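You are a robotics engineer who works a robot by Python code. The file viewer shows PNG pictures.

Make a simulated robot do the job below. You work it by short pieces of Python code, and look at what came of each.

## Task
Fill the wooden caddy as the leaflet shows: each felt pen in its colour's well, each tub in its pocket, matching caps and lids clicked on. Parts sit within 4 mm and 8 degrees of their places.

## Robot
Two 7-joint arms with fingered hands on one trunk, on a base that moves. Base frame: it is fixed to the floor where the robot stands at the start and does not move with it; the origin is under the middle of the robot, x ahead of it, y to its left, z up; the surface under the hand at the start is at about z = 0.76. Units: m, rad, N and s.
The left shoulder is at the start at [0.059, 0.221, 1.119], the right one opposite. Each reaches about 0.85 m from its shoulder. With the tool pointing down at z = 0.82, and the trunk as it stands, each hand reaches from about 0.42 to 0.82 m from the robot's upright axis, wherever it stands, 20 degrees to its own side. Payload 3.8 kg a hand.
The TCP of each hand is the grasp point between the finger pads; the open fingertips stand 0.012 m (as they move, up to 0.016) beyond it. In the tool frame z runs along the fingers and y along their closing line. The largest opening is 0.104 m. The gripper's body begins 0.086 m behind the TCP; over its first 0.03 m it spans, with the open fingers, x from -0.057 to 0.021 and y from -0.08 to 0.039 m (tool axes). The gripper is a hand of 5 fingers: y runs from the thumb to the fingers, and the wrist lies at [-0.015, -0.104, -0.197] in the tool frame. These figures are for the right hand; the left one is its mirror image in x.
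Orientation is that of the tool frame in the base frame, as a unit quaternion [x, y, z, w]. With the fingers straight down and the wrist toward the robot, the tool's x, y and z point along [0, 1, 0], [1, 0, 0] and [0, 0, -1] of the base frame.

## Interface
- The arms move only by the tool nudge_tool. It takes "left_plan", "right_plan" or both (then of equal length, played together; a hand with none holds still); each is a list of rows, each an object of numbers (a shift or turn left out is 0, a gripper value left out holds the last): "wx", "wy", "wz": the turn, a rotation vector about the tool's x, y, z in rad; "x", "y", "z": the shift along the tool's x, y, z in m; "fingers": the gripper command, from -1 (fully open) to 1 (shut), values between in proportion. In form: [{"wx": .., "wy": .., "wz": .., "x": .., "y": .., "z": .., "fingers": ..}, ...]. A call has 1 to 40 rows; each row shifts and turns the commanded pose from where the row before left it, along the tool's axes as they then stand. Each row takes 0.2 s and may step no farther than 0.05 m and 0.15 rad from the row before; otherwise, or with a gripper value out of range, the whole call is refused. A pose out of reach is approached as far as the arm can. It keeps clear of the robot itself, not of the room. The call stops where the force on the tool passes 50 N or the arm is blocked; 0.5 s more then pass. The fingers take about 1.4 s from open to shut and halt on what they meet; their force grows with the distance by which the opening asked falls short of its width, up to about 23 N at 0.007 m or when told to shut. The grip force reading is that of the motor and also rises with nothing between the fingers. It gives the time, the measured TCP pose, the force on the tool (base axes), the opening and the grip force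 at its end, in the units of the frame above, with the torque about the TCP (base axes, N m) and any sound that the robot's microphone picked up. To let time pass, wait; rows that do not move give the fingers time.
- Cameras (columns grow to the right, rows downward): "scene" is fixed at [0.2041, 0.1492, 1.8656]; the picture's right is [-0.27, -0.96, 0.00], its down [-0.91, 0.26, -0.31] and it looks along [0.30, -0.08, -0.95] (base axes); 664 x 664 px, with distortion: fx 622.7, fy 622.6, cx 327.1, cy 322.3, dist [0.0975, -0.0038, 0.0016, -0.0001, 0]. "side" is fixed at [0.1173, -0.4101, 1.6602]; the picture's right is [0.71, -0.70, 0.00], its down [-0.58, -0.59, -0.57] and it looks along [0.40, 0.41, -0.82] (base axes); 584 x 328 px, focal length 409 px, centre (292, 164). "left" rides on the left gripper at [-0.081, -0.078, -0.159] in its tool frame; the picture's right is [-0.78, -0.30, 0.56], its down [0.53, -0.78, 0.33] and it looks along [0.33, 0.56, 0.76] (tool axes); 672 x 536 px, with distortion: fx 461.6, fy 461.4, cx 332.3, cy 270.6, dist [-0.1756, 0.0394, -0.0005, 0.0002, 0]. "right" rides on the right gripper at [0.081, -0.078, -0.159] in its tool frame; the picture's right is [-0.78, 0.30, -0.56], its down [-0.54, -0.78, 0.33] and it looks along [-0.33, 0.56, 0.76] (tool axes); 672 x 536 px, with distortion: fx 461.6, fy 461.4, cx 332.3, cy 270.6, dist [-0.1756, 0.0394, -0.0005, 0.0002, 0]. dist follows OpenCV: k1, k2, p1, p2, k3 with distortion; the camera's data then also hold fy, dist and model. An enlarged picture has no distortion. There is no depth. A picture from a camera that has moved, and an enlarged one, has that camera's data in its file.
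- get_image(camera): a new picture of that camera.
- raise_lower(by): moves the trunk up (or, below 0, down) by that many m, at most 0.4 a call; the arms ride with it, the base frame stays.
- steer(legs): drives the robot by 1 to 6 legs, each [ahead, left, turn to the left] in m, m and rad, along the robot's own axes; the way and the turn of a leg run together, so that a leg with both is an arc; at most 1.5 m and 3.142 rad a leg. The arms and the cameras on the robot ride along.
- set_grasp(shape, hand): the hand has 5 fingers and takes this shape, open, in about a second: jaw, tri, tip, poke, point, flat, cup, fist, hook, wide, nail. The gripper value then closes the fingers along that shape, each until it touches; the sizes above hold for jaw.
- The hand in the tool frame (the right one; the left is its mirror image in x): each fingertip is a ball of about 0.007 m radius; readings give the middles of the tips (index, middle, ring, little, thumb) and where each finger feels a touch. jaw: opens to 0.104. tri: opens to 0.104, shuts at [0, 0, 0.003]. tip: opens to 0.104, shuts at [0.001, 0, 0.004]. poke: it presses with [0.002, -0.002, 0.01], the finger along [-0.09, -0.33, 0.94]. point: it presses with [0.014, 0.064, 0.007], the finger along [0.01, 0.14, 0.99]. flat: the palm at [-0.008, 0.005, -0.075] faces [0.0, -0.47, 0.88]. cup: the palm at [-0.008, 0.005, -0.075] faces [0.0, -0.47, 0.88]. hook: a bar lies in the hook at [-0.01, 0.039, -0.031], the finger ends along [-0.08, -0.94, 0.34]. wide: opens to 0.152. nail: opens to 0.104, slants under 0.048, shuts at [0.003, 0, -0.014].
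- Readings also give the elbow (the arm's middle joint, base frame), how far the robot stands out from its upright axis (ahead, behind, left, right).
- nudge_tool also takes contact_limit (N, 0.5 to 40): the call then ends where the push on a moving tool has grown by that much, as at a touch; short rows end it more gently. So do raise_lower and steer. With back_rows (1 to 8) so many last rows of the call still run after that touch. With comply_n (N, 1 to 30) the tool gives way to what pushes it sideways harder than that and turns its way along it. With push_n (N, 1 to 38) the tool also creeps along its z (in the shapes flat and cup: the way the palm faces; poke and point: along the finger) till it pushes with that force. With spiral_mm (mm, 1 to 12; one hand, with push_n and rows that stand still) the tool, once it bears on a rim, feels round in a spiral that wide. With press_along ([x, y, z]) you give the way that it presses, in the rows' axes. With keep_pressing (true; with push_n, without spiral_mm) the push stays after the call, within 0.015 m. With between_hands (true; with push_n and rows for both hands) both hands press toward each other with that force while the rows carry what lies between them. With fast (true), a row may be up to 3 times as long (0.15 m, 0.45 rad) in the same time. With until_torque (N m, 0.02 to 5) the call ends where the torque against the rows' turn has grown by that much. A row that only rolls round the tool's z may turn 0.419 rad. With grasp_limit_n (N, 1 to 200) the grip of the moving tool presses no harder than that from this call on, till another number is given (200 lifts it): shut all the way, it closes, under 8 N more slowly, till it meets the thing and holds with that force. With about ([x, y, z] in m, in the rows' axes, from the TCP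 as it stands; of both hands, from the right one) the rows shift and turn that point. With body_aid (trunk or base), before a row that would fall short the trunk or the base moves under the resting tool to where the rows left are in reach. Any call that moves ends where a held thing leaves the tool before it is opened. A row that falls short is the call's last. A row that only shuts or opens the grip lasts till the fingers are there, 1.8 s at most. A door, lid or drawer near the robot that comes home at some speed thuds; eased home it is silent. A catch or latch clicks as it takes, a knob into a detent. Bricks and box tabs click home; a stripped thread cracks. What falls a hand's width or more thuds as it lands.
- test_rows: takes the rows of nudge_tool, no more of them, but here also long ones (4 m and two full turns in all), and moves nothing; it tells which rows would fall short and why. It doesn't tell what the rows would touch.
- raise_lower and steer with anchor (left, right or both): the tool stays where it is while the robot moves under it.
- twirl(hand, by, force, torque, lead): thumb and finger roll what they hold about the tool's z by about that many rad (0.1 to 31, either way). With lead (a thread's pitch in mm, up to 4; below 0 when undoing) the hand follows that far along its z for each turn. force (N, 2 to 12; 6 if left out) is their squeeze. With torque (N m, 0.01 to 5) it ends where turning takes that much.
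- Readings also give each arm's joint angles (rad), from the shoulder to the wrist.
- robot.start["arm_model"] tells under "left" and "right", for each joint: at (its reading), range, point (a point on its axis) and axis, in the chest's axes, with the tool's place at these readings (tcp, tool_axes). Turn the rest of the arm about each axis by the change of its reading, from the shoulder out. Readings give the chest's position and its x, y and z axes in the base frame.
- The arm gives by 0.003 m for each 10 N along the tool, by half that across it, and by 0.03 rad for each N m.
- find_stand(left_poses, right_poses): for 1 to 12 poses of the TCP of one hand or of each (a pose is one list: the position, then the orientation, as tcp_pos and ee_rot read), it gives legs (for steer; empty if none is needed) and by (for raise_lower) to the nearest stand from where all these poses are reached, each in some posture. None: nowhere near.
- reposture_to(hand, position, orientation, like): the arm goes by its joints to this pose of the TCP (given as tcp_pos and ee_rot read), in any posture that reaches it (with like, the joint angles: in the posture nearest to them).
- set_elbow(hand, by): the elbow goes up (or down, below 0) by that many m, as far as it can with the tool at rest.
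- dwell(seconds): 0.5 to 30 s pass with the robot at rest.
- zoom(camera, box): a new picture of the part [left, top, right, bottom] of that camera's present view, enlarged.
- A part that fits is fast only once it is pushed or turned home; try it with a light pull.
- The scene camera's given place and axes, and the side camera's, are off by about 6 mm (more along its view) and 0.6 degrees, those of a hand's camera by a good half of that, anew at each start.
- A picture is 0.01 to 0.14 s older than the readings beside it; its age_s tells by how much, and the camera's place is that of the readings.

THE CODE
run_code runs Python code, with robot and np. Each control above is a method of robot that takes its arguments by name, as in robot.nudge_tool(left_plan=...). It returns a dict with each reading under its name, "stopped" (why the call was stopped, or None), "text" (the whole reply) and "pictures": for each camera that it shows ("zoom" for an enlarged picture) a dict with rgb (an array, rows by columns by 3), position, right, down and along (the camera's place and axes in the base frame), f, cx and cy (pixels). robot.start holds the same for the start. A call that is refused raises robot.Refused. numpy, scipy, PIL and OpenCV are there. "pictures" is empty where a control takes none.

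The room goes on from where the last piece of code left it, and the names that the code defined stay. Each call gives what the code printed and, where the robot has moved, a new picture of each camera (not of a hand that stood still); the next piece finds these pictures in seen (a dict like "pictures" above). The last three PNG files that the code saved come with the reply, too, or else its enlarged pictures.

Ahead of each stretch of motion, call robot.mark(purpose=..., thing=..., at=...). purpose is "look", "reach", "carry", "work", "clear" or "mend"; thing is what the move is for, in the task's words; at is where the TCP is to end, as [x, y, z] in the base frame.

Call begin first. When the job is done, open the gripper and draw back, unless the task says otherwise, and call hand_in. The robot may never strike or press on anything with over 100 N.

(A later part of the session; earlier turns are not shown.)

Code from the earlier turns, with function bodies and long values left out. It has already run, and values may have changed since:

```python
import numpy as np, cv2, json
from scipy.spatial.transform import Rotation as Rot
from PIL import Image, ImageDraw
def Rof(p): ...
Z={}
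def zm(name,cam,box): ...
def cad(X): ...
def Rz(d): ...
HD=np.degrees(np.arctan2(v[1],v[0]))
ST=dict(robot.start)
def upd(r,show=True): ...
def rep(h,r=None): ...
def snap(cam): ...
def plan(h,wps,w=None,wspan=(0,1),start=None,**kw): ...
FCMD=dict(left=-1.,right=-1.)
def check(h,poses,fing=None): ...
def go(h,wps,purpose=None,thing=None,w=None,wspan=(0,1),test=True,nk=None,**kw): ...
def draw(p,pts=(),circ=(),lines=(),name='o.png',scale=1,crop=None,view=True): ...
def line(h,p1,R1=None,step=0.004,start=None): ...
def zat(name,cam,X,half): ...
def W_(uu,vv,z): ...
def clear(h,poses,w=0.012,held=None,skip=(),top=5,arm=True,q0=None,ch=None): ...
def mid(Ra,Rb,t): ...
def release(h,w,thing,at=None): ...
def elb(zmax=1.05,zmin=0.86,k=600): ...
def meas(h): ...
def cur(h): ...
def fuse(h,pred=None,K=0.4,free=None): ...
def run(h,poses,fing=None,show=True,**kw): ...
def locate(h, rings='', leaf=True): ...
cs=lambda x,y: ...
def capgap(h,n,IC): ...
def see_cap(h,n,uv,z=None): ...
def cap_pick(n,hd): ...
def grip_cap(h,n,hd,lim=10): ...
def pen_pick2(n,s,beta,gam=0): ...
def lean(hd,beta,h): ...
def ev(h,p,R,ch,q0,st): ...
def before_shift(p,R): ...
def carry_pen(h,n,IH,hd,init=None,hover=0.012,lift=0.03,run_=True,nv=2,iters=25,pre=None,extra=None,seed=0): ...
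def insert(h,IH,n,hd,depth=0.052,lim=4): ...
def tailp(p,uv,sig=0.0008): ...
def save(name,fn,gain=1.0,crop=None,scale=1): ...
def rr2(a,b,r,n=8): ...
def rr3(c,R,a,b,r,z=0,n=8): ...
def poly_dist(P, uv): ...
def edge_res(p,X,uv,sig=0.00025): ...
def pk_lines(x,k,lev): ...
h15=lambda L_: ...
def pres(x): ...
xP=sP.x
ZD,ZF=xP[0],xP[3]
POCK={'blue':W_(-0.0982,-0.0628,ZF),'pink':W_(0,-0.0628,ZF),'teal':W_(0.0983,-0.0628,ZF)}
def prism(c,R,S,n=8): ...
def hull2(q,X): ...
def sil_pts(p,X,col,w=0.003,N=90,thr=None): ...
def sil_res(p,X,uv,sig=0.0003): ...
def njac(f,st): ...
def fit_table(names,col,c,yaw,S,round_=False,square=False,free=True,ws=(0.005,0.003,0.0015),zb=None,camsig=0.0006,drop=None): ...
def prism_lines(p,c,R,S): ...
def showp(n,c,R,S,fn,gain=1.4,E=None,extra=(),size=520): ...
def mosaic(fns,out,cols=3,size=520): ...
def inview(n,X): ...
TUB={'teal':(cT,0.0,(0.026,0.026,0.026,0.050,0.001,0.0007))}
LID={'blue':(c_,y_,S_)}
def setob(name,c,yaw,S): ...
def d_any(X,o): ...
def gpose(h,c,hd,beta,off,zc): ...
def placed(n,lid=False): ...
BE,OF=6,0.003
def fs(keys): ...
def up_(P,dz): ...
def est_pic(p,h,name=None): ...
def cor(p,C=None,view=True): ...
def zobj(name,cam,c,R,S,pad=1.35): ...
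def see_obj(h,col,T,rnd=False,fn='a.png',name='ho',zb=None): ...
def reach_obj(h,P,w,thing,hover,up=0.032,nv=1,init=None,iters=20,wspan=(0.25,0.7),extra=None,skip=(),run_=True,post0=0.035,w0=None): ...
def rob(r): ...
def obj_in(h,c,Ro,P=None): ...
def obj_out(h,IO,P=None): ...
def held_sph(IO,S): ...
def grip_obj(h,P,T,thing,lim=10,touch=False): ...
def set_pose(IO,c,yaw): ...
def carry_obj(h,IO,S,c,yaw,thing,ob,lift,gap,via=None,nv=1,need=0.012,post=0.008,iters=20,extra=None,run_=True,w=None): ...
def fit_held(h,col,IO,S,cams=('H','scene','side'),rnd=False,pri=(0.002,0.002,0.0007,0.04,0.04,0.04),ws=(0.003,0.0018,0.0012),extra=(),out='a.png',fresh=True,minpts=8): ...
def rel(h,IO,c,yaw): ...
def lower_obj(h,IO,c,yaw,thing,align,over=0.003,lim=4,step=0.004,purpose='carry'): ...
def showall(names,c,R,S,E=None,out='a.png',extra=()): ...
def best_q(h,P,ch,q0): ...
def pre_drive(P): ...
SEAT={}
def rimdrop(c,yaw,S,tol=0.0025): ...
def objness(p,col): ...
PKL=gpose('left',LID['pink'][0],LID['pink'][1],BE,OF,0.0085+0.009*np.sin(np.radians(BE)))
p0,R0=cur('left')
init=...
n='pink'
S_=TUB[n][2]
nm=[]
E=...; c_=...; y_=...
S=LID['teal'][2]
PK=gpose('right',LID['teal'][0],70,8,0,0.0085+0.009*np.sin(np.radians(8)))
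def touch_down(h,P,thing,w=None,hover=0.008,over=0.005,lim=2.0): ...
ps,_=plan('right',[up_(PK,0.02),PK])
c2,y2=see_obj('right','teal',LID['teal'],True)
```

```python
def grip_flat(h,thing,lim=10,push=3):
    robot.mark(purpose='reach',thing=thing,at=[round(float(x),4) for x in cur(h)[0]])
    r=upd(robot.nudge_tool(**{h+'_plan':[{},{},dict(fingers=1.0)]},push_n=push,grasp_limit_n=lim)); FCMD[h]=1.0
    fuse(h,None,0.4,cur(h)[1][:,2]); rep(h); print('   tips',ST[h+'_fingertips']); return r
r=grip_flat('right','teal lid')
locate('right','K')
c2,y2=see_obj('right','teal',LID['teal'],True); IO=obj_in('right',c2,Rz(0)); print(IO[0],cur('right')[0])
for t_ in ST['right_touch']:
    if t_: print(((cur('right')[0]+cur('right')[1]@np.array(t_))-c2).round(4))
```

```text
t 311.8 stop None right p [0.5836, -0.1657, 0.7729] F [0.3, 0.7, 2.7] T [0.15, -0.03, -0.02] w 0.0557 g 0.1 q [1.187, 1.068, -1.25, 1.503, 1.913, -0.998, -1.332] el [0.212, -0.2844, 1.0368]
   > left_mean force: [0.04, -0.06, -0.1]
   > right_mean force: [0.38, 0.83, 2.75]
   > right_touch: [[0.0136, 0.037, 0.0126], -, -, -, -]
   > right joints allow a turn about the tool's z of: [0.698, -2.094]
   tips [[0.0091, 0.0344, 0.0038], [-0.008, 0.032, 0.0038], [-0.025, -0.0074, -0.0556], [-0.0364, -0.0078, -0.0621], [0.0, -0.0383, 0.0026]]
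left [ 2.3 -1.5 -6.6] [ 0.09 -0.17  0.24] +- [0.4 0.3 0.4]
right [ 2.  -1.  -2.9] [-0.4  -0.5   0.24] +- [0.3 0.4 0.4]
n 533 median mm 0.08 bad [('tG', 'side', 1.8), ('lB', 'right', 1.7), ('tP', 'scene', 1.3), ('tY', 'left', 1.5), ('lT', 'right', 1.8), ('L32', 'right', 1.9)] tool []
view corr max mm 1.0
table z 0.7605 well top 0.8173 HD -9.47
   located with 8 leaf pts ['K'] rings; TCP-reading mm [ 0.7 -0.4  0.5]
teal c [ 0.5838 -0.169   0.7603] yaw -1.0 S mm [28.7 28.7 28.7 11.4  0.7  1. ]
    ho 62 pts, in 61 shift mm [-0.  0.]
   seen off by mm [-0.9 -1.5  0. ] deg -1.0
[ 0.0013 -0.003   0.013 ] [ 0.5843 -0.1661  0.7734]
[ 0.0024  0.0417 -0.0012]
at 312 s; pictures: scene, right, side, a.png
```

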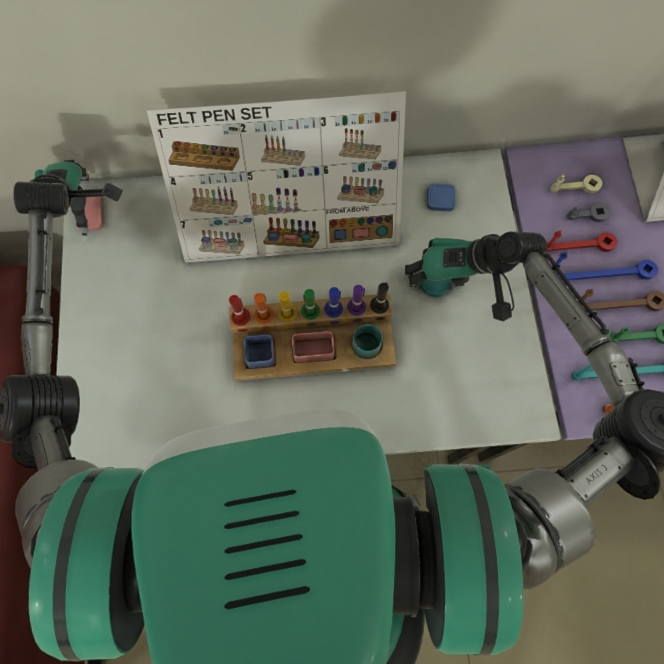

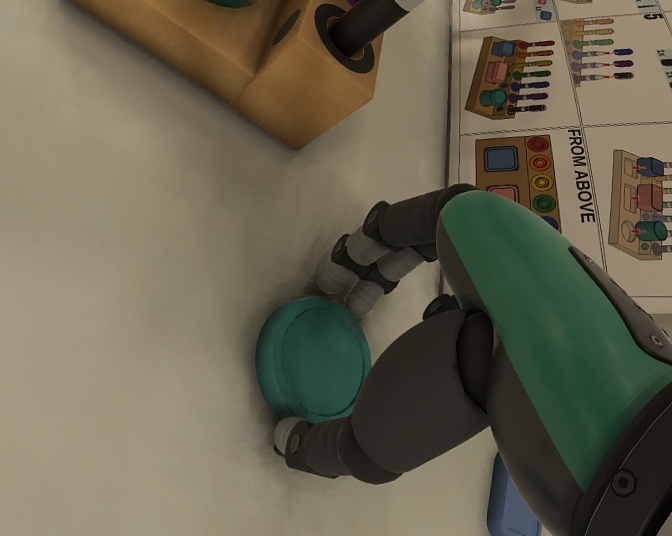

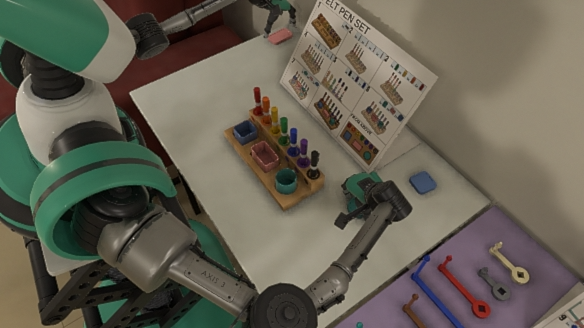

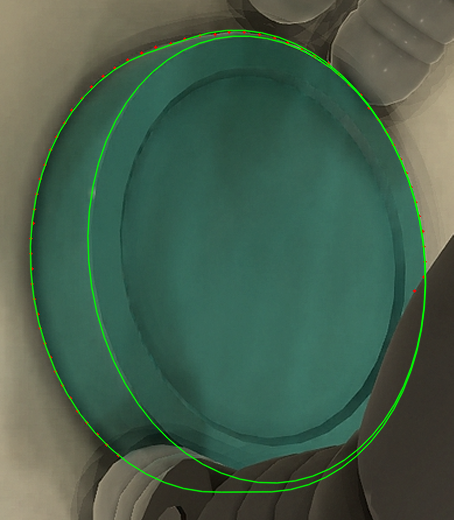

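```python
print(r['text'])
r2=robot.get_image(camera='right'); print(r2['text'][:1500])
```

```text
time_s: 311.8
left_tcp_pos: [0.8997, 0.4524, 0.7961]
left_ee_rot: [0.736, 0.675, 0.038, -0.036]
left_wrist_force: [0.2, -0.9, -1.3]
left_mean force: [0.04, -0.06, -0.1]
left_torque: [0.0, -0.01, 0.0]
left_width: 0.0925
left_gripper_force: 0.0
left_shape: tri
left_fingertips: [[-0.0094, 0.0534, 0.0042], [0.0077, 0.0541, 0.0037], [0.0244, -0.0062, -0.056], [0.0371, -0.0077, -0.0624], [0.0001, -0.0552, 0.003]]
left_joint angles: [0.976, 0.571, -0.356, 1.028, 0.475, -1.108, 0.127]
left_elbow: [0.4712, 0.5099, 0.9619]
right_tcp_pos: [0.5836, -0.1657, 0.7729]
right_ee_rot: [0.175, 0.982, -0.01, 0.071]
right_wrist_force: [0.3, 0.7, 2.7]
right_mean force: [0.38, 0.83, 2.75]
right_torque: [0.15, -0.03, -0.02]
right_width: 0.0557
right_gripper_force: 0.1
right_shape: tri
right_fingertips: [[0.0091, 0.0344, 0.0038], [-0.008, 0.032, 0.0038], [-0.025, -0.0074, -0.0556], [-0.0364, -0.0078, -0.0621], [0.0, -0.0383, 0.0026]]
right_touch: [[0.0136, 0.037, 0.0126], -, -, -, -]
right_joint angles: [1.187, 1.068, -1.25, 1.503, 1.913, -0.998, -1.332]
right_elbow: [0.212, -0.2844, 1.0368]
right joints allow a turn about the tool's z of: [0.698, -2.094]
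trunk travel left (down, up): [-0.199, 0.257]
robot x, y, heading: [0.1296, 0.2162, -0.248]
stands out: [0.763, 0.366, 0.476, 0.531]
chest position: [0.1486, 0.2102, 1.1254]
chest axes: [[0.9544, -0.2434, -0.1728], [0.247, 0.969, -0.0003], [0.1675, -0.0424, 0.985]]
taken
at 312 s; pictures: none, as the robot has not moved
```

```python
r=upd(robot.dwell(seconds=0.5)); rep('right'); print(ST['right_fingertips'])
```

```text
t 312.3 stop None right p [0.5837, -0.1656, 0.7731] F [0.1, 2.0, 3.3] T [0.12, -0.01, -0.01] w 0.0538 g 0.1 q [1.187, 1.068, -1.25, 1.503, 1.915, -0.998, -1.332] el [0.212, -0.2844, 1.0368]
   > left_mean force: [0.33, -0.09, 0.14]
   > right_mean force: [0.35, 1.43, 3.75]
   > right_touch: [[0.0126, 0.0324, 0.0119], -, -, -, -]
[[0.0086, 0.0299, 0.0042], [-0.008, 0.032, 0.0038], [-0.025, -0.0074, -0.0556], [-0.0364, -0.0078, -0.0621], [0.0, -0.0383, 0.0026]]
at 312 s; pictures: scene, side
```

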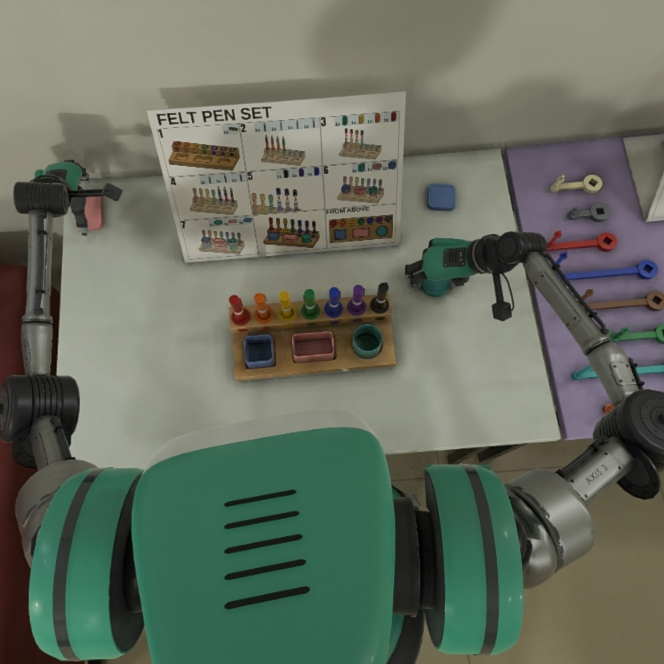

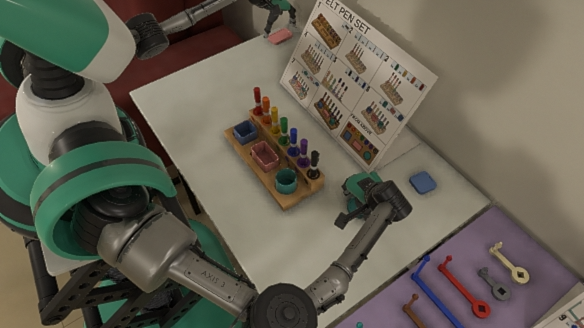

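```python
c2,y2=see_obj('right','teal',LID['teal'],True); print(obj_in('right',c2,Rz(0))[0]); zat('hc','right',c2+[0,0,0.006],100); save('hc','b.png',1.8)
```

```text
teal c [ 0.5836 -0.169   0.7603] yaw -0.7 S mm [28.7 28.7 28.7 11.4  0.7  1. ]
    ho 62 pts, in 59 shift mm [-0.  0.]
   seen off by mm [-1.1 -1.5  0. ] deg -0.7
[ 0.0015 -0.003   0.013 ]
at 312 s; pictures: a.png, b.png
```

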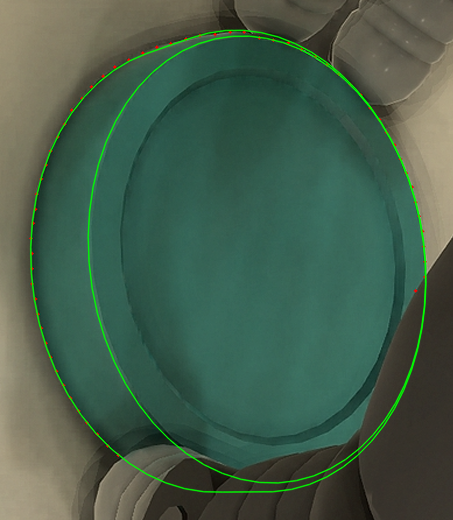

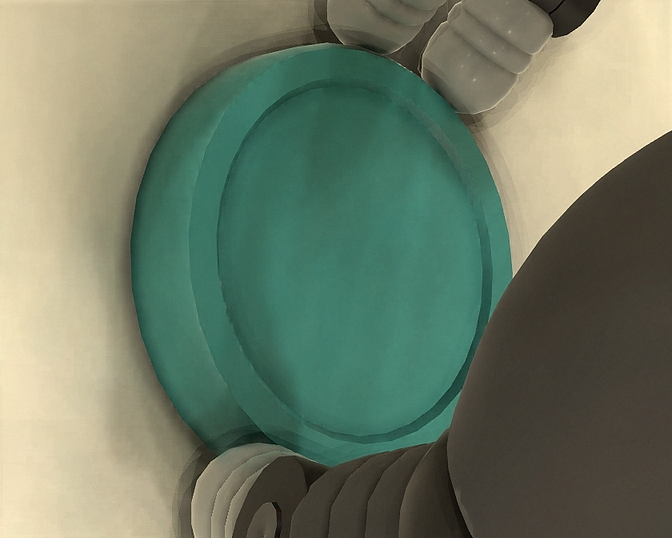

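```python
r=upd(robot.dwell(seconds=0.6)); rep('right'); print(ST['right_fingertips'])
c2,y2=see_obj('right','teal',LID['teal'],True); print(obj_in('right',c2,Rz(0))[0]); zat('hc','right',c2+[0,0,0.006],100); save('hc','b.png',1.8)
for t_ in ST['right_touch']:
    if t_: print(((cur('right')[0]+cur('right')[1]@np.array(t_))-c2).round(4))
```

```text
t 312.9 stop None right p [0.5837, -0.1657, 0.7734] F [-0.2, 1.2, 4.7] T [0.16, -0.01, -0.02] w 0.051 g 10.4 q [1.187, 1.068, -1.248, 1.503, 1.915, -1.0, -1.332] el [0.212, -0.2844, 1.0368]
   > left_mean force: [0.08, 0.31, 0.07]
   > right_mean force: [0.86, 1.47, 3.77]
   > right_touch: [[0.0117, 0.0287, 0.0102], [-0.0069, 0.0248, 0.0039], -, -, [0.0008, -0.0297, 0.0039]]
[[0.009, 0.0303, 0.0041], [-0.0086, 0.0295, 0.0041], [-0.025, -0.0074, -0.0556], [-0.0364, -0.0078, -0.0621], [0.0005, -0.0359, 0.0026]]
teal c [ 0.5832 -0.1697  0.7603] yaw -1.1 S mm [28.7 28.7 28.7 11.4  0.7  1. ]
    ho 62 pts, in 58 shift mm [-0.  0.]
   seen off by mm [-1.5 -2.3  0. ] deg -1.1
[ 0.0016 -0.0038  0.013 ]
[0.0015 0.0341 0.0015]
[0.0166 0.0244 0.0103]
[-0.0095 -0.0241  0.0089]
at 313 s; pictures: scene, right, side, a.png, b.png
```

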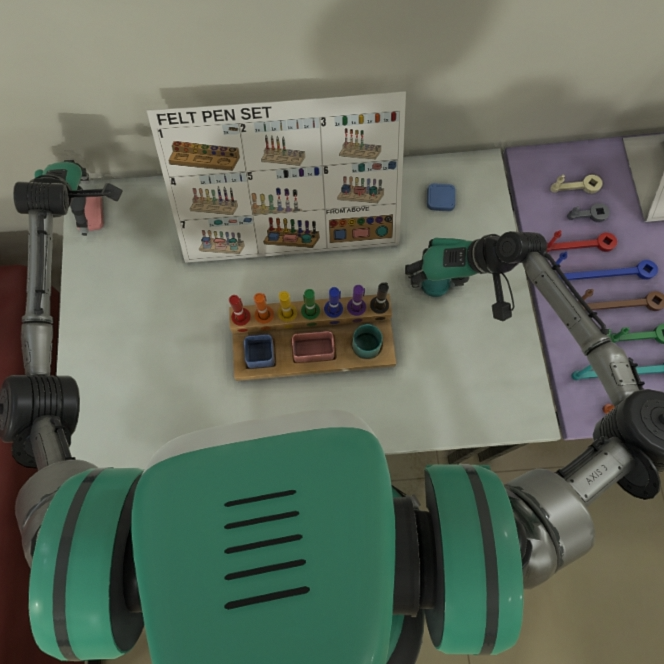

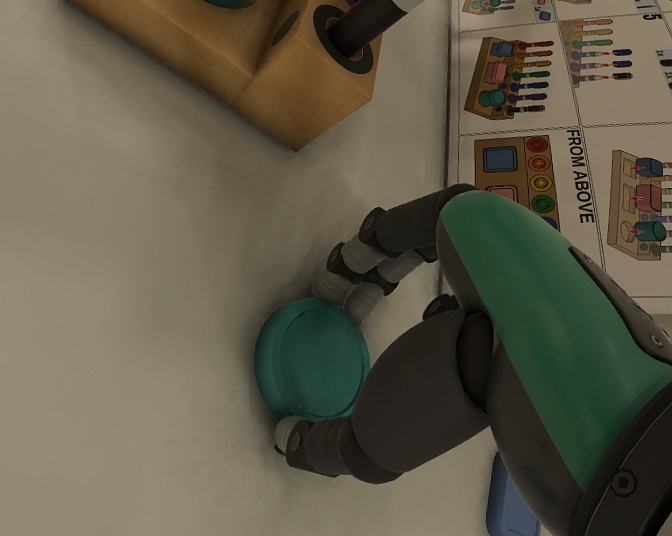

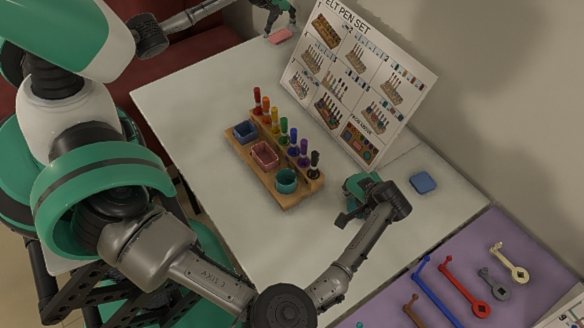

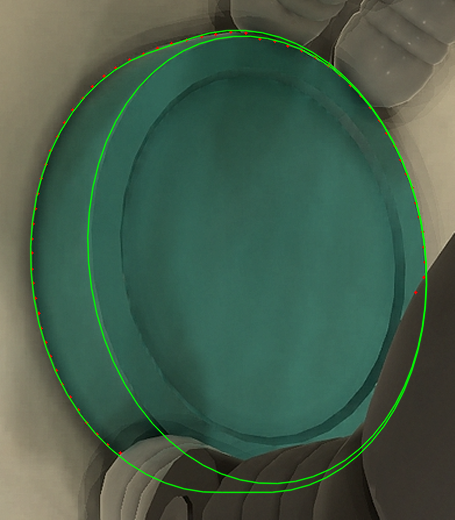

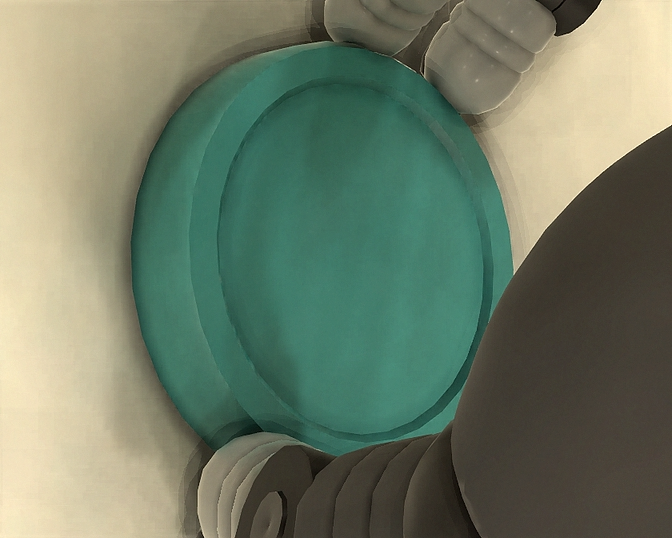

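```python
IO=obj_in('right',c2,Rz(0)); p0,R0=cur('right')
TOPZ={n:SEAT[n][0]+[0,0,TUB[n][2][3]] for n in SEAT}
Pp=gpose('right',placed('teal',True),84,8,0,0.009)
robot.mark(purpose='carry',thing='teal lid',at=[round(float(x),4) for x in Pp[0]])
r=run('right',[(p0+[0,0,z_],R0) for z_ in (0.003,0.008,0.016)])
IO2=fit_held('right','teal',IO,S,cams=('H','scene'),rnd=True); print(IO2[0],IO[0]); rel('right',IO2,c2,0)
```

```text
t 314.0 stop None right p [0.5818, -0.1668, 0.7875] F [0.2, 1.0, -0.1] T [0.05, -0.01, -0.01] w 0.0466 g 10.0 q [1.201, 1.086, -1.234, 1.527, 1.915, -1.021, -1.311] el [0.2082, -0.2878, 1.0419]
   > right_touch: [[0.0085, 0.0242, 0.0051], [-0.006, 0.0247, 0.0059], -, -, [0.0009, -0.0294, 0.0036]]
   > right joints allow a turn about the tool's z of: [3.665, -2.094]
   est-aim mm [-1.1 -0.3 -0.8] deg [ 0.05 -0.06  0.1 ]
   held fit: shift mm [-0.   0.5  0.3] deg [-0.9  4.3  0. ] [('f_H', 67, 53, [0.1, 0.0]), ('f_scene', 44, 35, [0.2, 0.8])]
[ 0.0023 -0.0037  0.0126] [ 0.0016 -0.0038  0.013 ]
   rel. to place: u,v,z mm [ 0.2 -1.6 15.5] tilt u,v, yaw deg [-4.  -1.6  0.1]
at 314 s; pictures: scene, right, side, a.png
```

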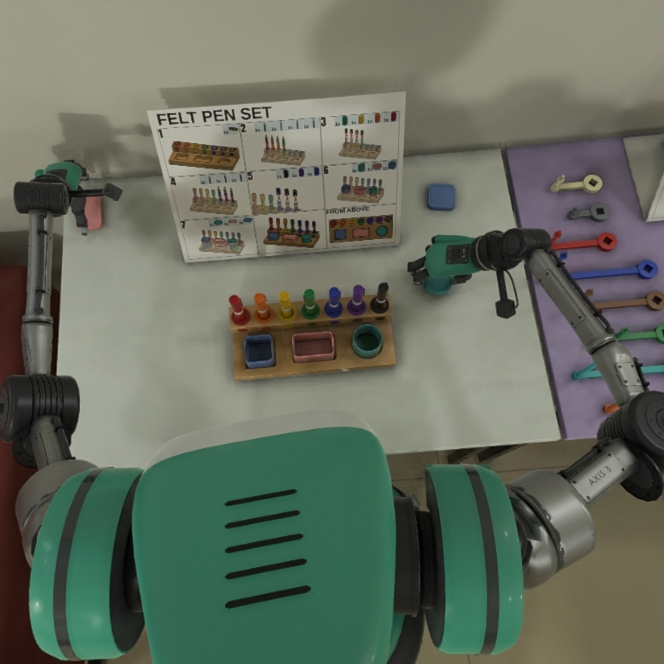

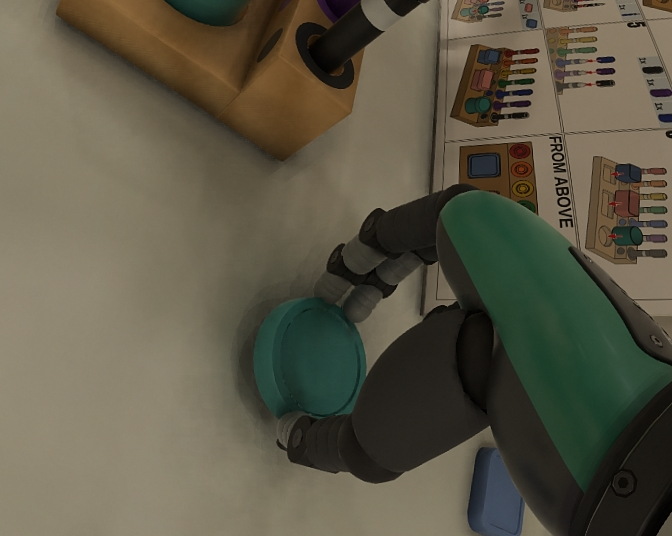

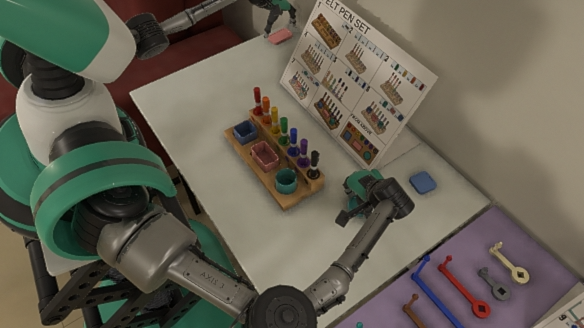

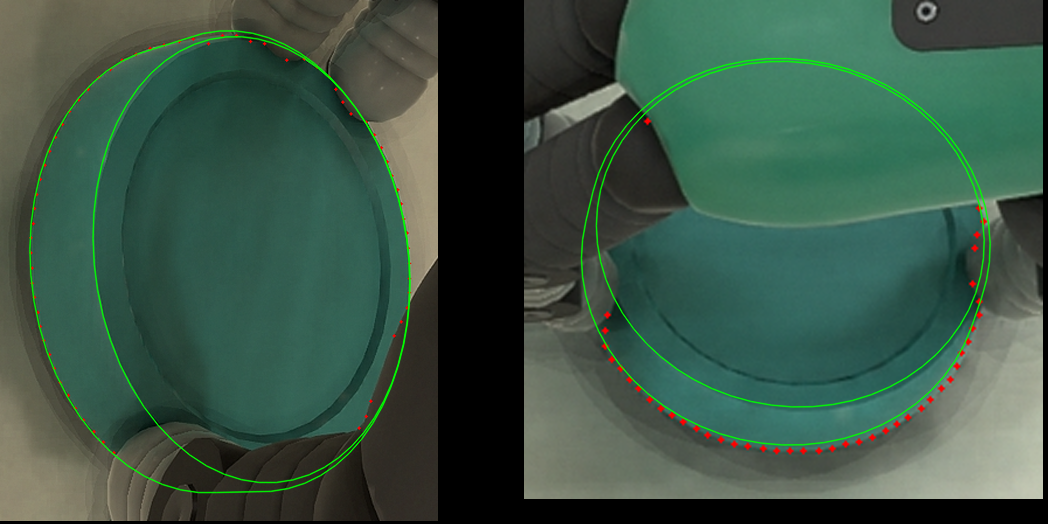

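```python
A=Z['f_H']; r=upd(robot.dwell(seconds=1.0)); rep('right'); print(ST['right_fingertips'])
IO3=fit_held('right','teal',IO2,S,cams=('H','scene'),rnd=True); print(IO3[0],IO2[0]); rel('right',IO3,c2,0)
```

```text
t 315.0 stop None right p [0.5819, -0.1667, 0.7874] F [-0.7, 0.5, -0.2] T [0.0, -0.02, 0.02] w 0.047 g 10.0 q [1.203, 1.086, -1.236, 1.527, 1.913, -1.023, -1.311] el [0.2082, -0.2878, 1.0419]
   > left_mean force: [0.1, 0.08, 0.13]
   > right_mean force: [-0.1, -0.03, -0.01]
   > right_touch: [[0.0081, 0.0236, 0.0044], [-0.0056, 0.0253, 0.0061], -, -, [0.0006, -0.0301, 0.0041]]
[[0.009, 0.0283, 0.0039], [-0.0085, 0.0284, 0.0042], [-0.0246, -0.0045, -0.0649], [-0.0373, -0.0058, -0.0702], [0.0004, -0.0356, 0.0035]]
   held fit: shift mm [0.  0.  0.1] deg [0.1 0.4 0. ] [('f_H', 68, 52, [0.0, 0.0]), ('f_scene', 44, 35, [0.0, 0.8])]
[ 0.0023 -0.0037  0.0125] [ 0.0023 -0.0037  0.0126]
   rel. to place: u,v,z mm [ 0.2 -1.7 15.6] tilt u,v, yaw deg [-4.5 -1.5  0.1]
at 315 s; pictures: scene, side, a.png
```

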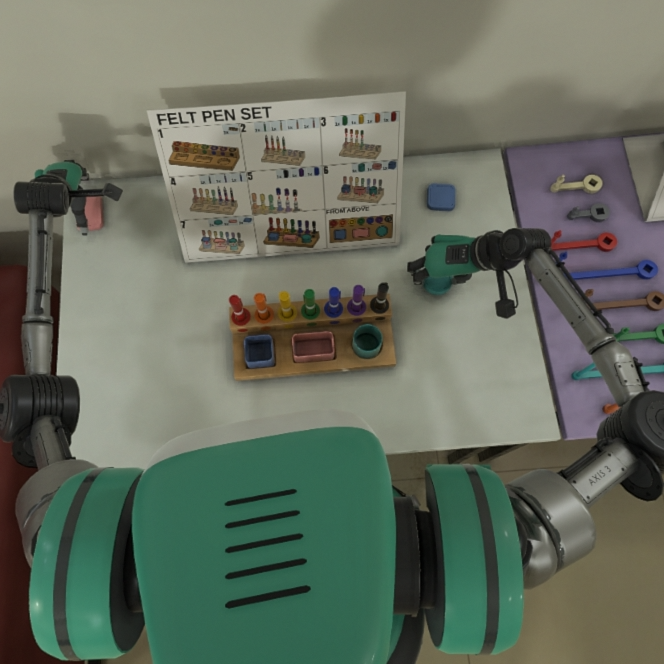

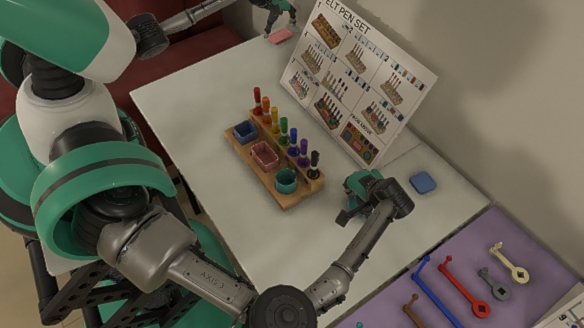

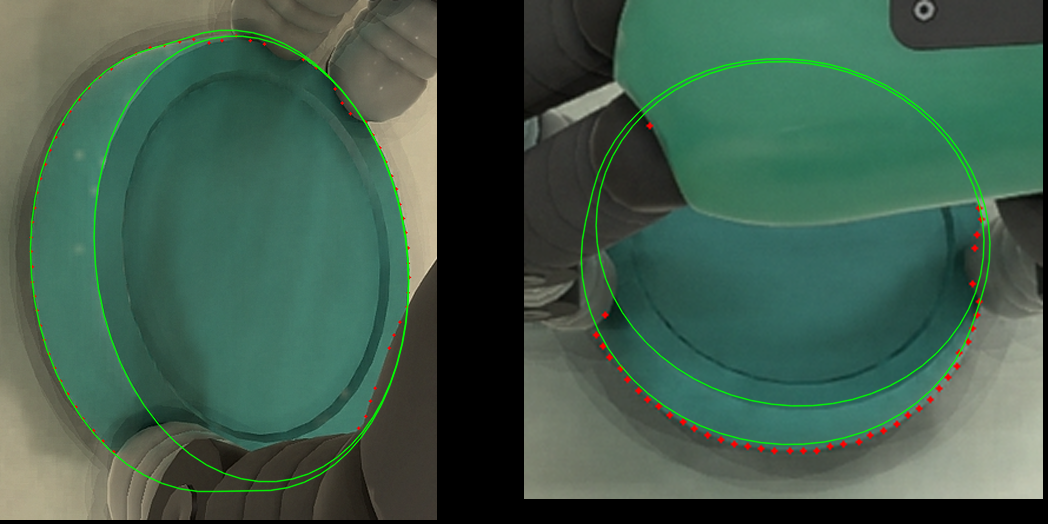

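```python
B=Z['f_H']
for nm_,P_ in (('before',A),('after',B)):
    Z['f_H']=P_; I_=fit_held('right','teal',IO3,S,cams=('H',),rnd=True,fresh=False,pri=(0.004,0.004,0.002,0.2,0.2,0.04),out='/tmp/x.bmp'); rel('right',I_,c2,0)
print(A['f'],B['f'],A['cx'],B['cx'],A['cy'],B['cy'])
g=lambda p:np.clip(p['rgb'].astype(float).mean(2)*2.5,0,255).astype(np.uint8)
Image.fromarray(np.dstack([g(A),g(B),g(B)])).save('a.png')
```

```text
held fit: shift mm [ 0.8  0.3 -1.1] deg [ 0.8 -0.6 -0. ] [('f_H', 71, 53, [-0.0, 0.0])]
   rel. to place: u,v,z mm [-0.3 -0.9 14.5] tilt u,v, yaw deg [-4.  -0.6  0.1]
   held fit: shift mm [ 0.9  0.3 -1.2] deg [ 0.8 -0.5 -0. ] [('f_H', 72, 52, [-0.0, 0.0])]
   rel. to place: u,v,z mm [-0.4 -0.8 14.4] tilt u,v, yaw deg [-4.1 -0.6  0.1]
1308.2 1295.0 392.0 391.4 -3.9 1.5
at 315 s; pictures: a.png
```

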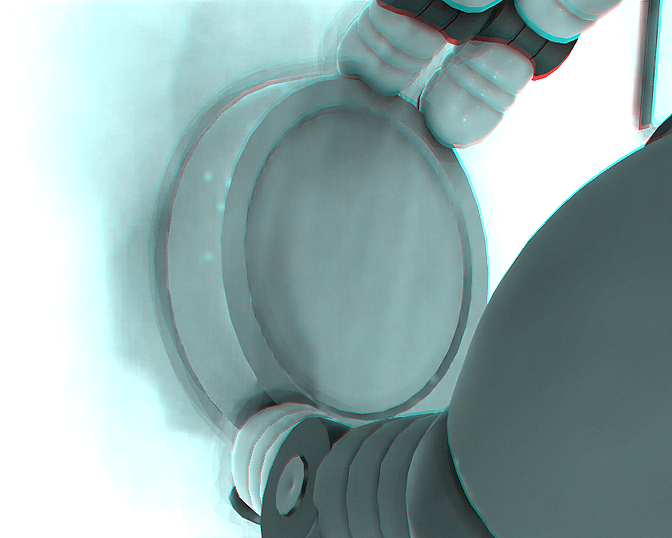

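```python
IO=I_; setob('tealtub',SEAT['teal'][0],0,TUB['teal'][2])
p0,R0=cur('right'); Pp=set_pose(IO,TOPZ['teal'],10)
via=[(W_(0.19,-0.05,0.865),mid(R0,Pp[1],0.6))]
if carry_obj('right',IO,S,TOPZ['teal'],10,'teal lid','teallid',0.02,0.007,via=via,need=0.02,post=0.012,iters=25):
    locate('right','ROY')
    rim=lambda n:[rr3(SEAT[n][0],Rz(SEAT[n][1]),*TUB[n][2][:3],TUB[n][2][3]-0.0007,16)]
    IO=fit_held('right','teal',IO,S,rnd=True,extra=rim('teal')); rel('right',IO,TOPZ['teal'],10)
```

```text
cost 9.1 via [[0.476, -0.044, 0.857]]
10 rows; every row is in reach | model: err 0.0001 margin 0.30 min elbow z 1.048 min wrist z 0.998 q end [ 1.2   1.21 -1.28  2.19  1.64 -0.87 -0.89]
   clear mm: ['tealtub-HELD 7 @6', 'tealtub-thumb 8 @6', 'tealtub-fing 12 @6', 'penP-curl 13 @6', 'block-HELD 18 @6', 'penK-curl 20 @3']
     0 [ 1.22  1.09 -1.23  1.54  1.91 -1.04 -1.29] el [ 0.21 -0.29  1.05] e 0.0000
     5 [ 1.21  1.36 -1.23  2.18  1.82 -0.92 -1.03] el [ 0.14 -0.31  1.08] e 0.0000
     8 [ 1.21  1.21 -1.27  2.19  1.65 -0.88 -0.88] el [ 0.18 -0.3   1.06] e 0.0000
t 317.3 stop None right p [0.4895, -0.0025, 0.8403] F [0.2, -0.1, 0.1] T [0.04, 0.02, -0.02] w 0.0468 g 10.4 q [1.197, 1.208, -1.257, 2.194, 1.644, -0.895, -0.874] el [0.1795, -0.2981, 1.0594]
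   > right_touch: [[0.0084, 0.0242, 0.0046], [-0.0058, 0.0253, 0.0061], -, -, [0.0009, -0.0302, 0.0043]]
   > right joints allow a turn about the tool's z of: [1.047, -2.967]
   est-aim mm [-1.6 -0.8 -1.4] deg [-0.19  0.21 -0.01]
left [ 2.4 -1.5 -6.5] [ 0.09 -0.17  0.24] +- [0.4 0.3 0.4]
right [ 2.  -1.  -2.8] [-0.39 -0.51  0.24] +- [0.3 0.4 0.4]
n 537 median mm 0.08 bad [('tG', 'side', 1.8), ('lB', 'right', 1.7), ('tP', 'scene', 1.3), ('tY', 'left', 1.5), ('lT', 'right', 1.8), ('L32', 'right', 1.9)] tool []
view corr max mm 1.0
table z 0.7605 well top 0.8173 HD -9.47
   located with 4 leaf pts [] rings; TCP-reading mm [-0.4  0.2 -0.4]
   held fit: shift mm [ 1.3 -0.8  0. ] deg [ 1.4 -1.2  0. ] [('f_H', 48, 35, [0.0, 0.0]), ('f_scene', 18, 12, [-0.0, 0.1]), ('f_side', 0, 0, [0.0, 0.0])]
   rel. to place: u,v,z mm [ 1.7 -1.   4.6] tilt u,v, yaw deg [0.7 1.2 0. ]
at 317 s; pictures: scene, right, side, a.png
```

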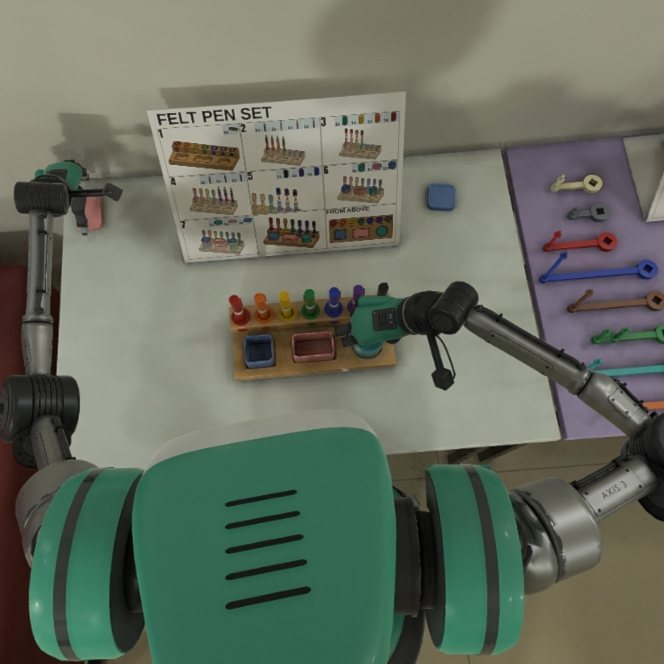

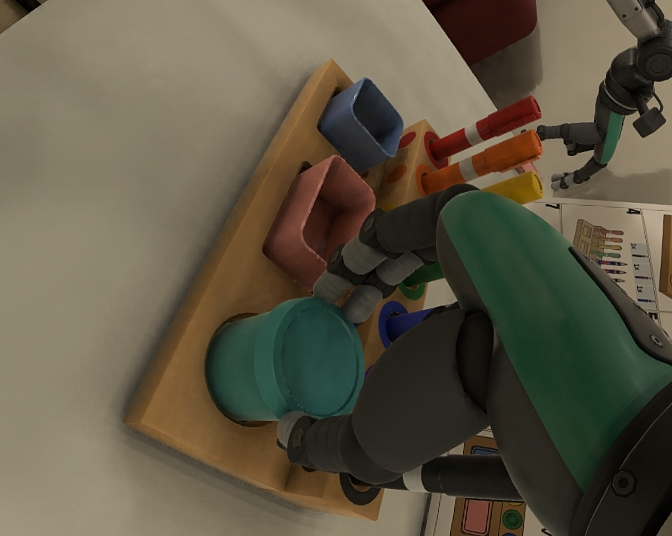

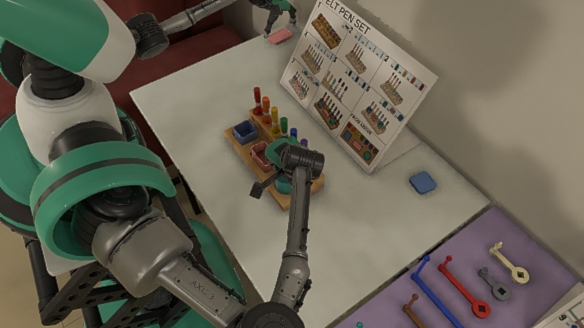

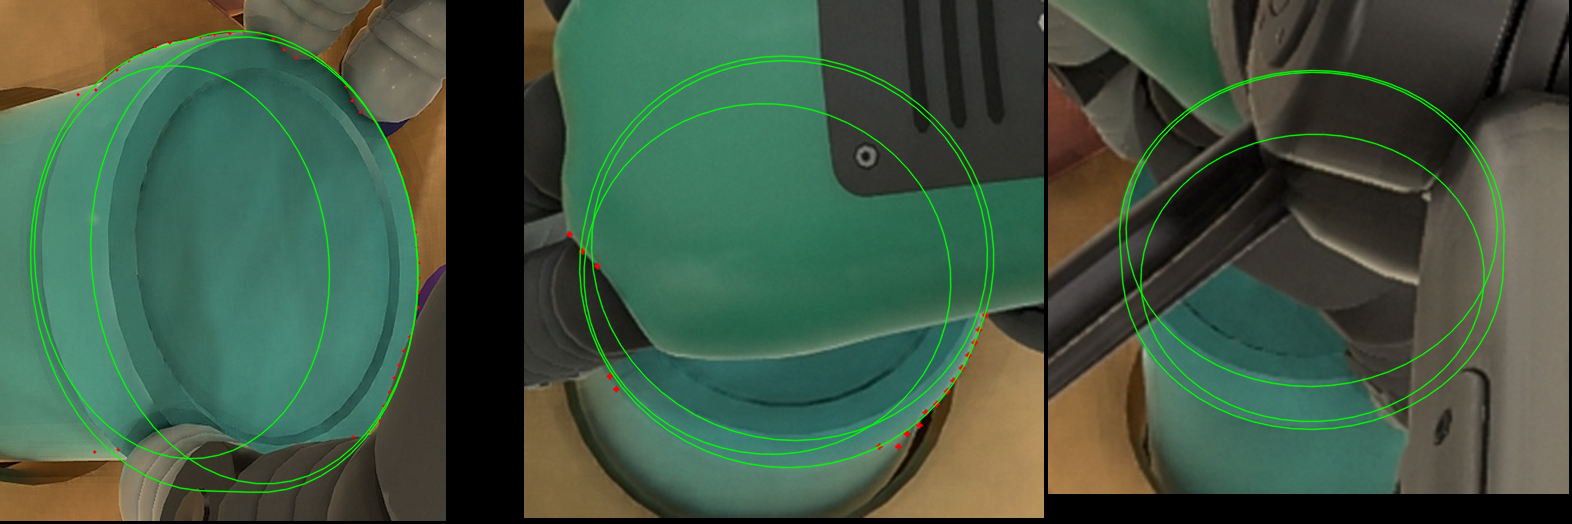

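```python
IO=I_; c_,R_=obj_out('right',IO); rel('right',IO,TOPZ['teal'],10)
def tubl(p,n):
    c,y=SEAT[n]; S_=TUB[n][2]; c=c+[0,0,0.013]; return prism_lines(p,c,Rz(y),(S_[0],S_[1],S_[2],S_[3]-0.013,0.0,0.0007))
z=est_pic(zm('h1','right',[190,275,380,440]),'right','h1'); z2=dict(z); z2['rgb']=np.clip(z['rgb']*1.6,0,255).astype(np.uint8)
draw(z2,lines=prism_lines(z,c_,R_,S)+tubl(z,'teal')[:1]+[pk_lines(xP,2,'o')],name='a.png',scale=1.6)
z=est_pic(zm('h2','right',[225,60,435,300]),'right','h2'); z2=dict(z); z2['rgb']=np.clip(z['rgb']*1.6,0,255).astype(np.uint8)
draw(z2,lines=tubl(z,'pink')+tubl(z,'blue'),name='b.png',scale=1.6)
showall(['f_scene','f_side'],c_,R_,S,out='c.png',extra=tubl(Z['f_scene'],'teal')[:0])
```

```text
rel. to place: u,v,z mm [ 1.4 -2.6  4.6] tilt u,v, yaw deg [-0.3 -0.4  0. ]
at 317 s; pictures: a.png, b.png, c.png
```

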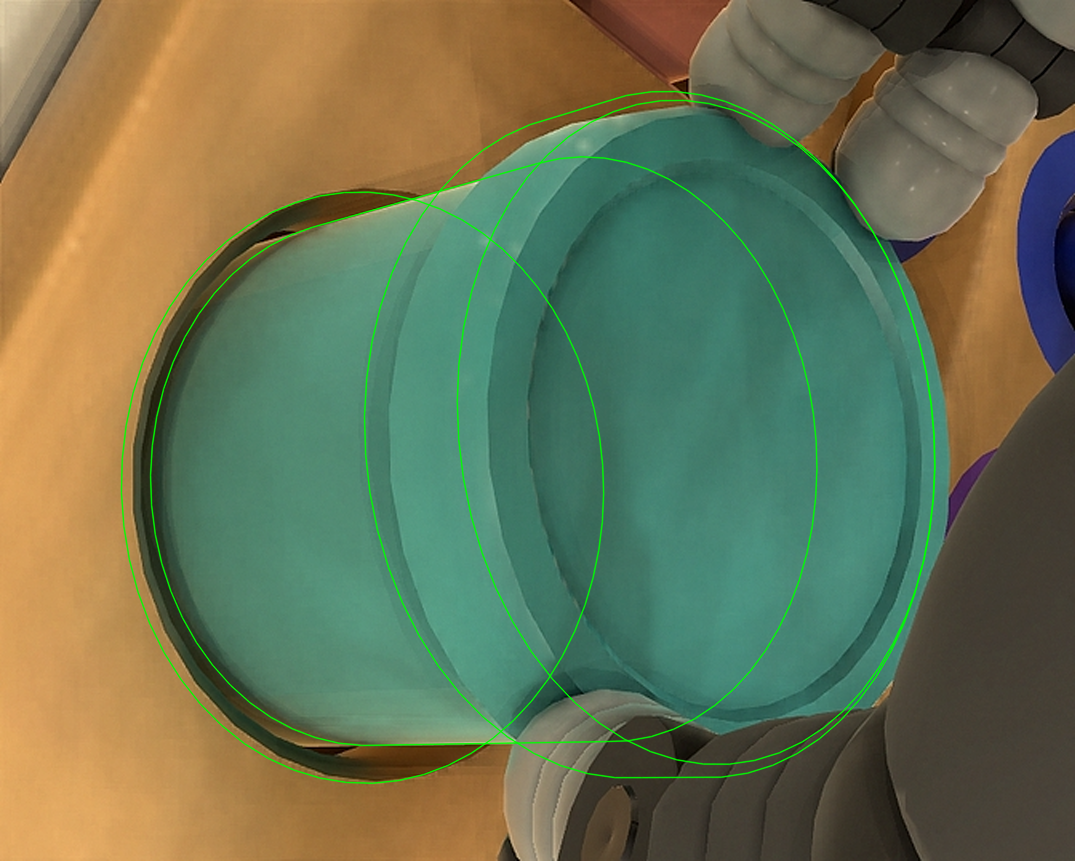

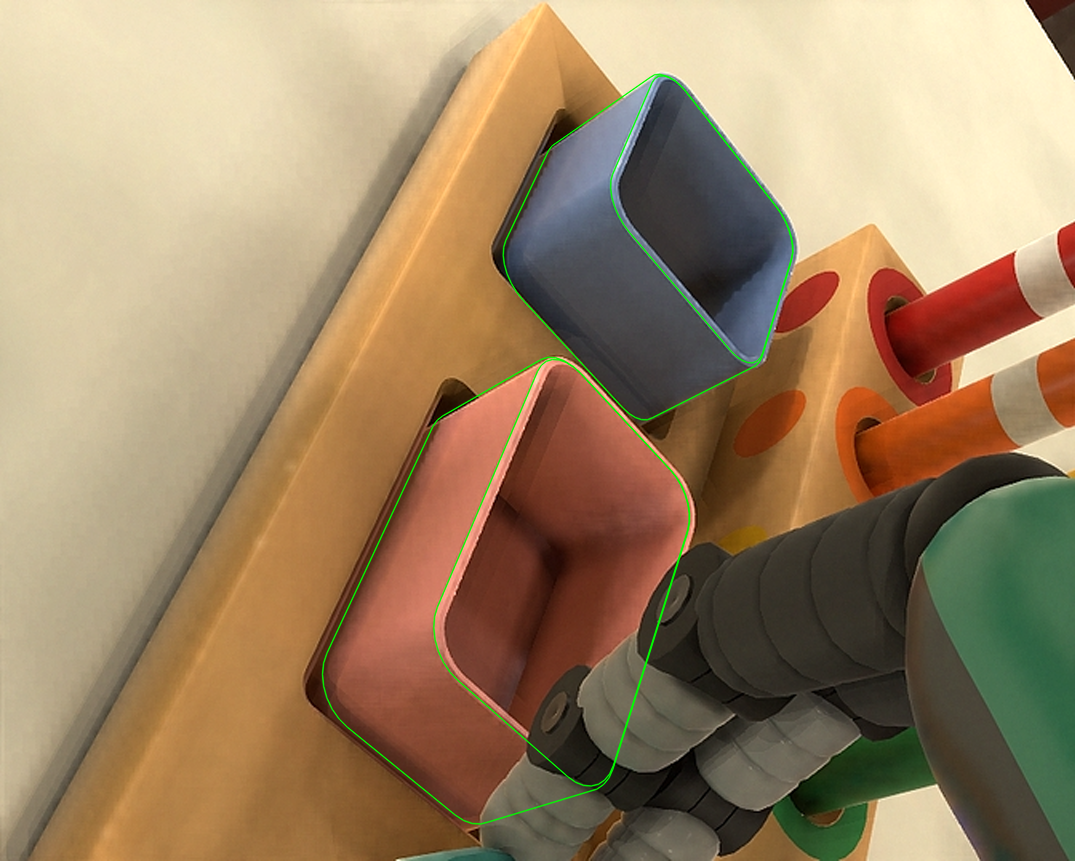

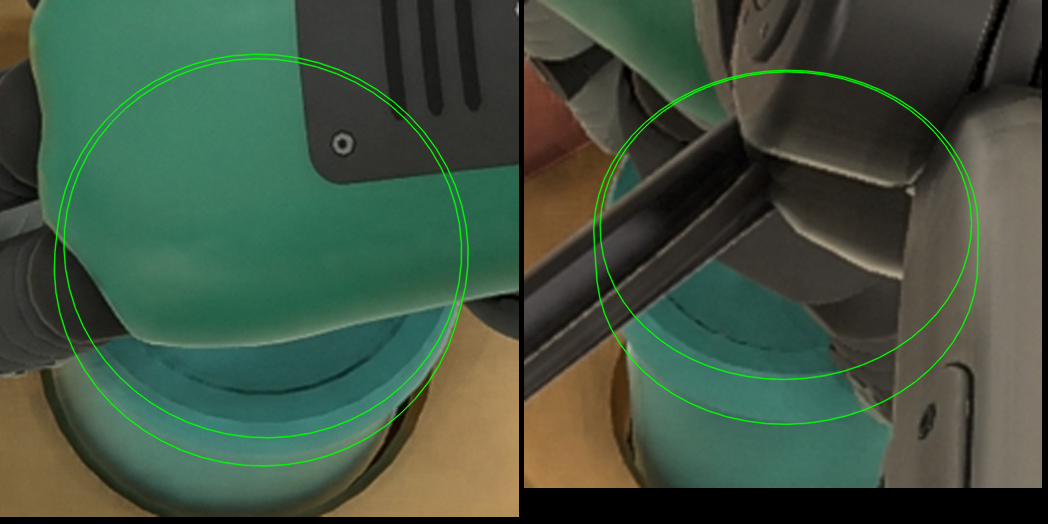

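```python
p_=snap('right'); pm,Rm=meas('right'); print('cam in tool (now)',(Rm.T@(np.array(p_['position'])-pm)*1000).round(1), np.degrees(Rot.from_matrix(Rm.T@Rof(p_)).as_rotvec()).round(2))
pe,Re=cur('right')
for nm_,P_ in (('h1',Z['h1']),('f_H',Z['f_H'])): print(nm_,(Re.T@(np.array(P_['position'])-pe)*1000).round(1), np.degrees(Rot.from_matrix(Re.T@Rof(P_)).as_rotvec()).round(2))
p_=snap('left'); pm,Rm=meas('left'); print('left cam in tool (now)',(Rm.T@(np.array(p_['position'])-pm)*1000).round(1), np.degrees(Rot.from_matrix(Rm.T@Rof(p_)).as_rotvec()).round(2))
print(robot.start['pictures']['right']['position'],robot.start['right_tcp_pos'])
for h in ('right','left'):
    p_=robot.start['pictures'][h]; pm=np.array(robot.start[h+'_tcp_pos']); Rm=Rot.from_quat(robot.start[h+'_ee_rot']).as_matrix(); print(h,'start',(Rm.T@(np.array(p_['position'])-pm)*1000).round(1), np.degrees(Rot.from_matrix(Rm.T@Rof(p_)).as_rotvec()).round(2))
print(I_[0],IO[0])
```

```text
cam in tool (now) [  79.2  -78.3 -159.8] [-38.47  38.47 143.75]
h1 [  79.2  -78.3 -159.8] [-38.47  38.47 143.75]
f_H [  79.2  -78.3 -159.8] [-38.47  38.47 143.75]
left cam in tool (now) [ -82.2  -80.1 -159.2] [ -38.6   -38.58 -143.42]
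[ 0.4554 -0.186   1.2277] [0.5344, -0.2671, 1.0694]
right start [  81.1  -79.  -158.3] [-38.6   38.35 143.71]
left start [ -79.9  -78.3 -159.3] [ -38.86  -38.51 -143.54]
[ 0.0017 -0.003   0.0138] [ 0.0017 -0.003   0.0138]
at 317 s; pictures: none, as the robot has not moved
```

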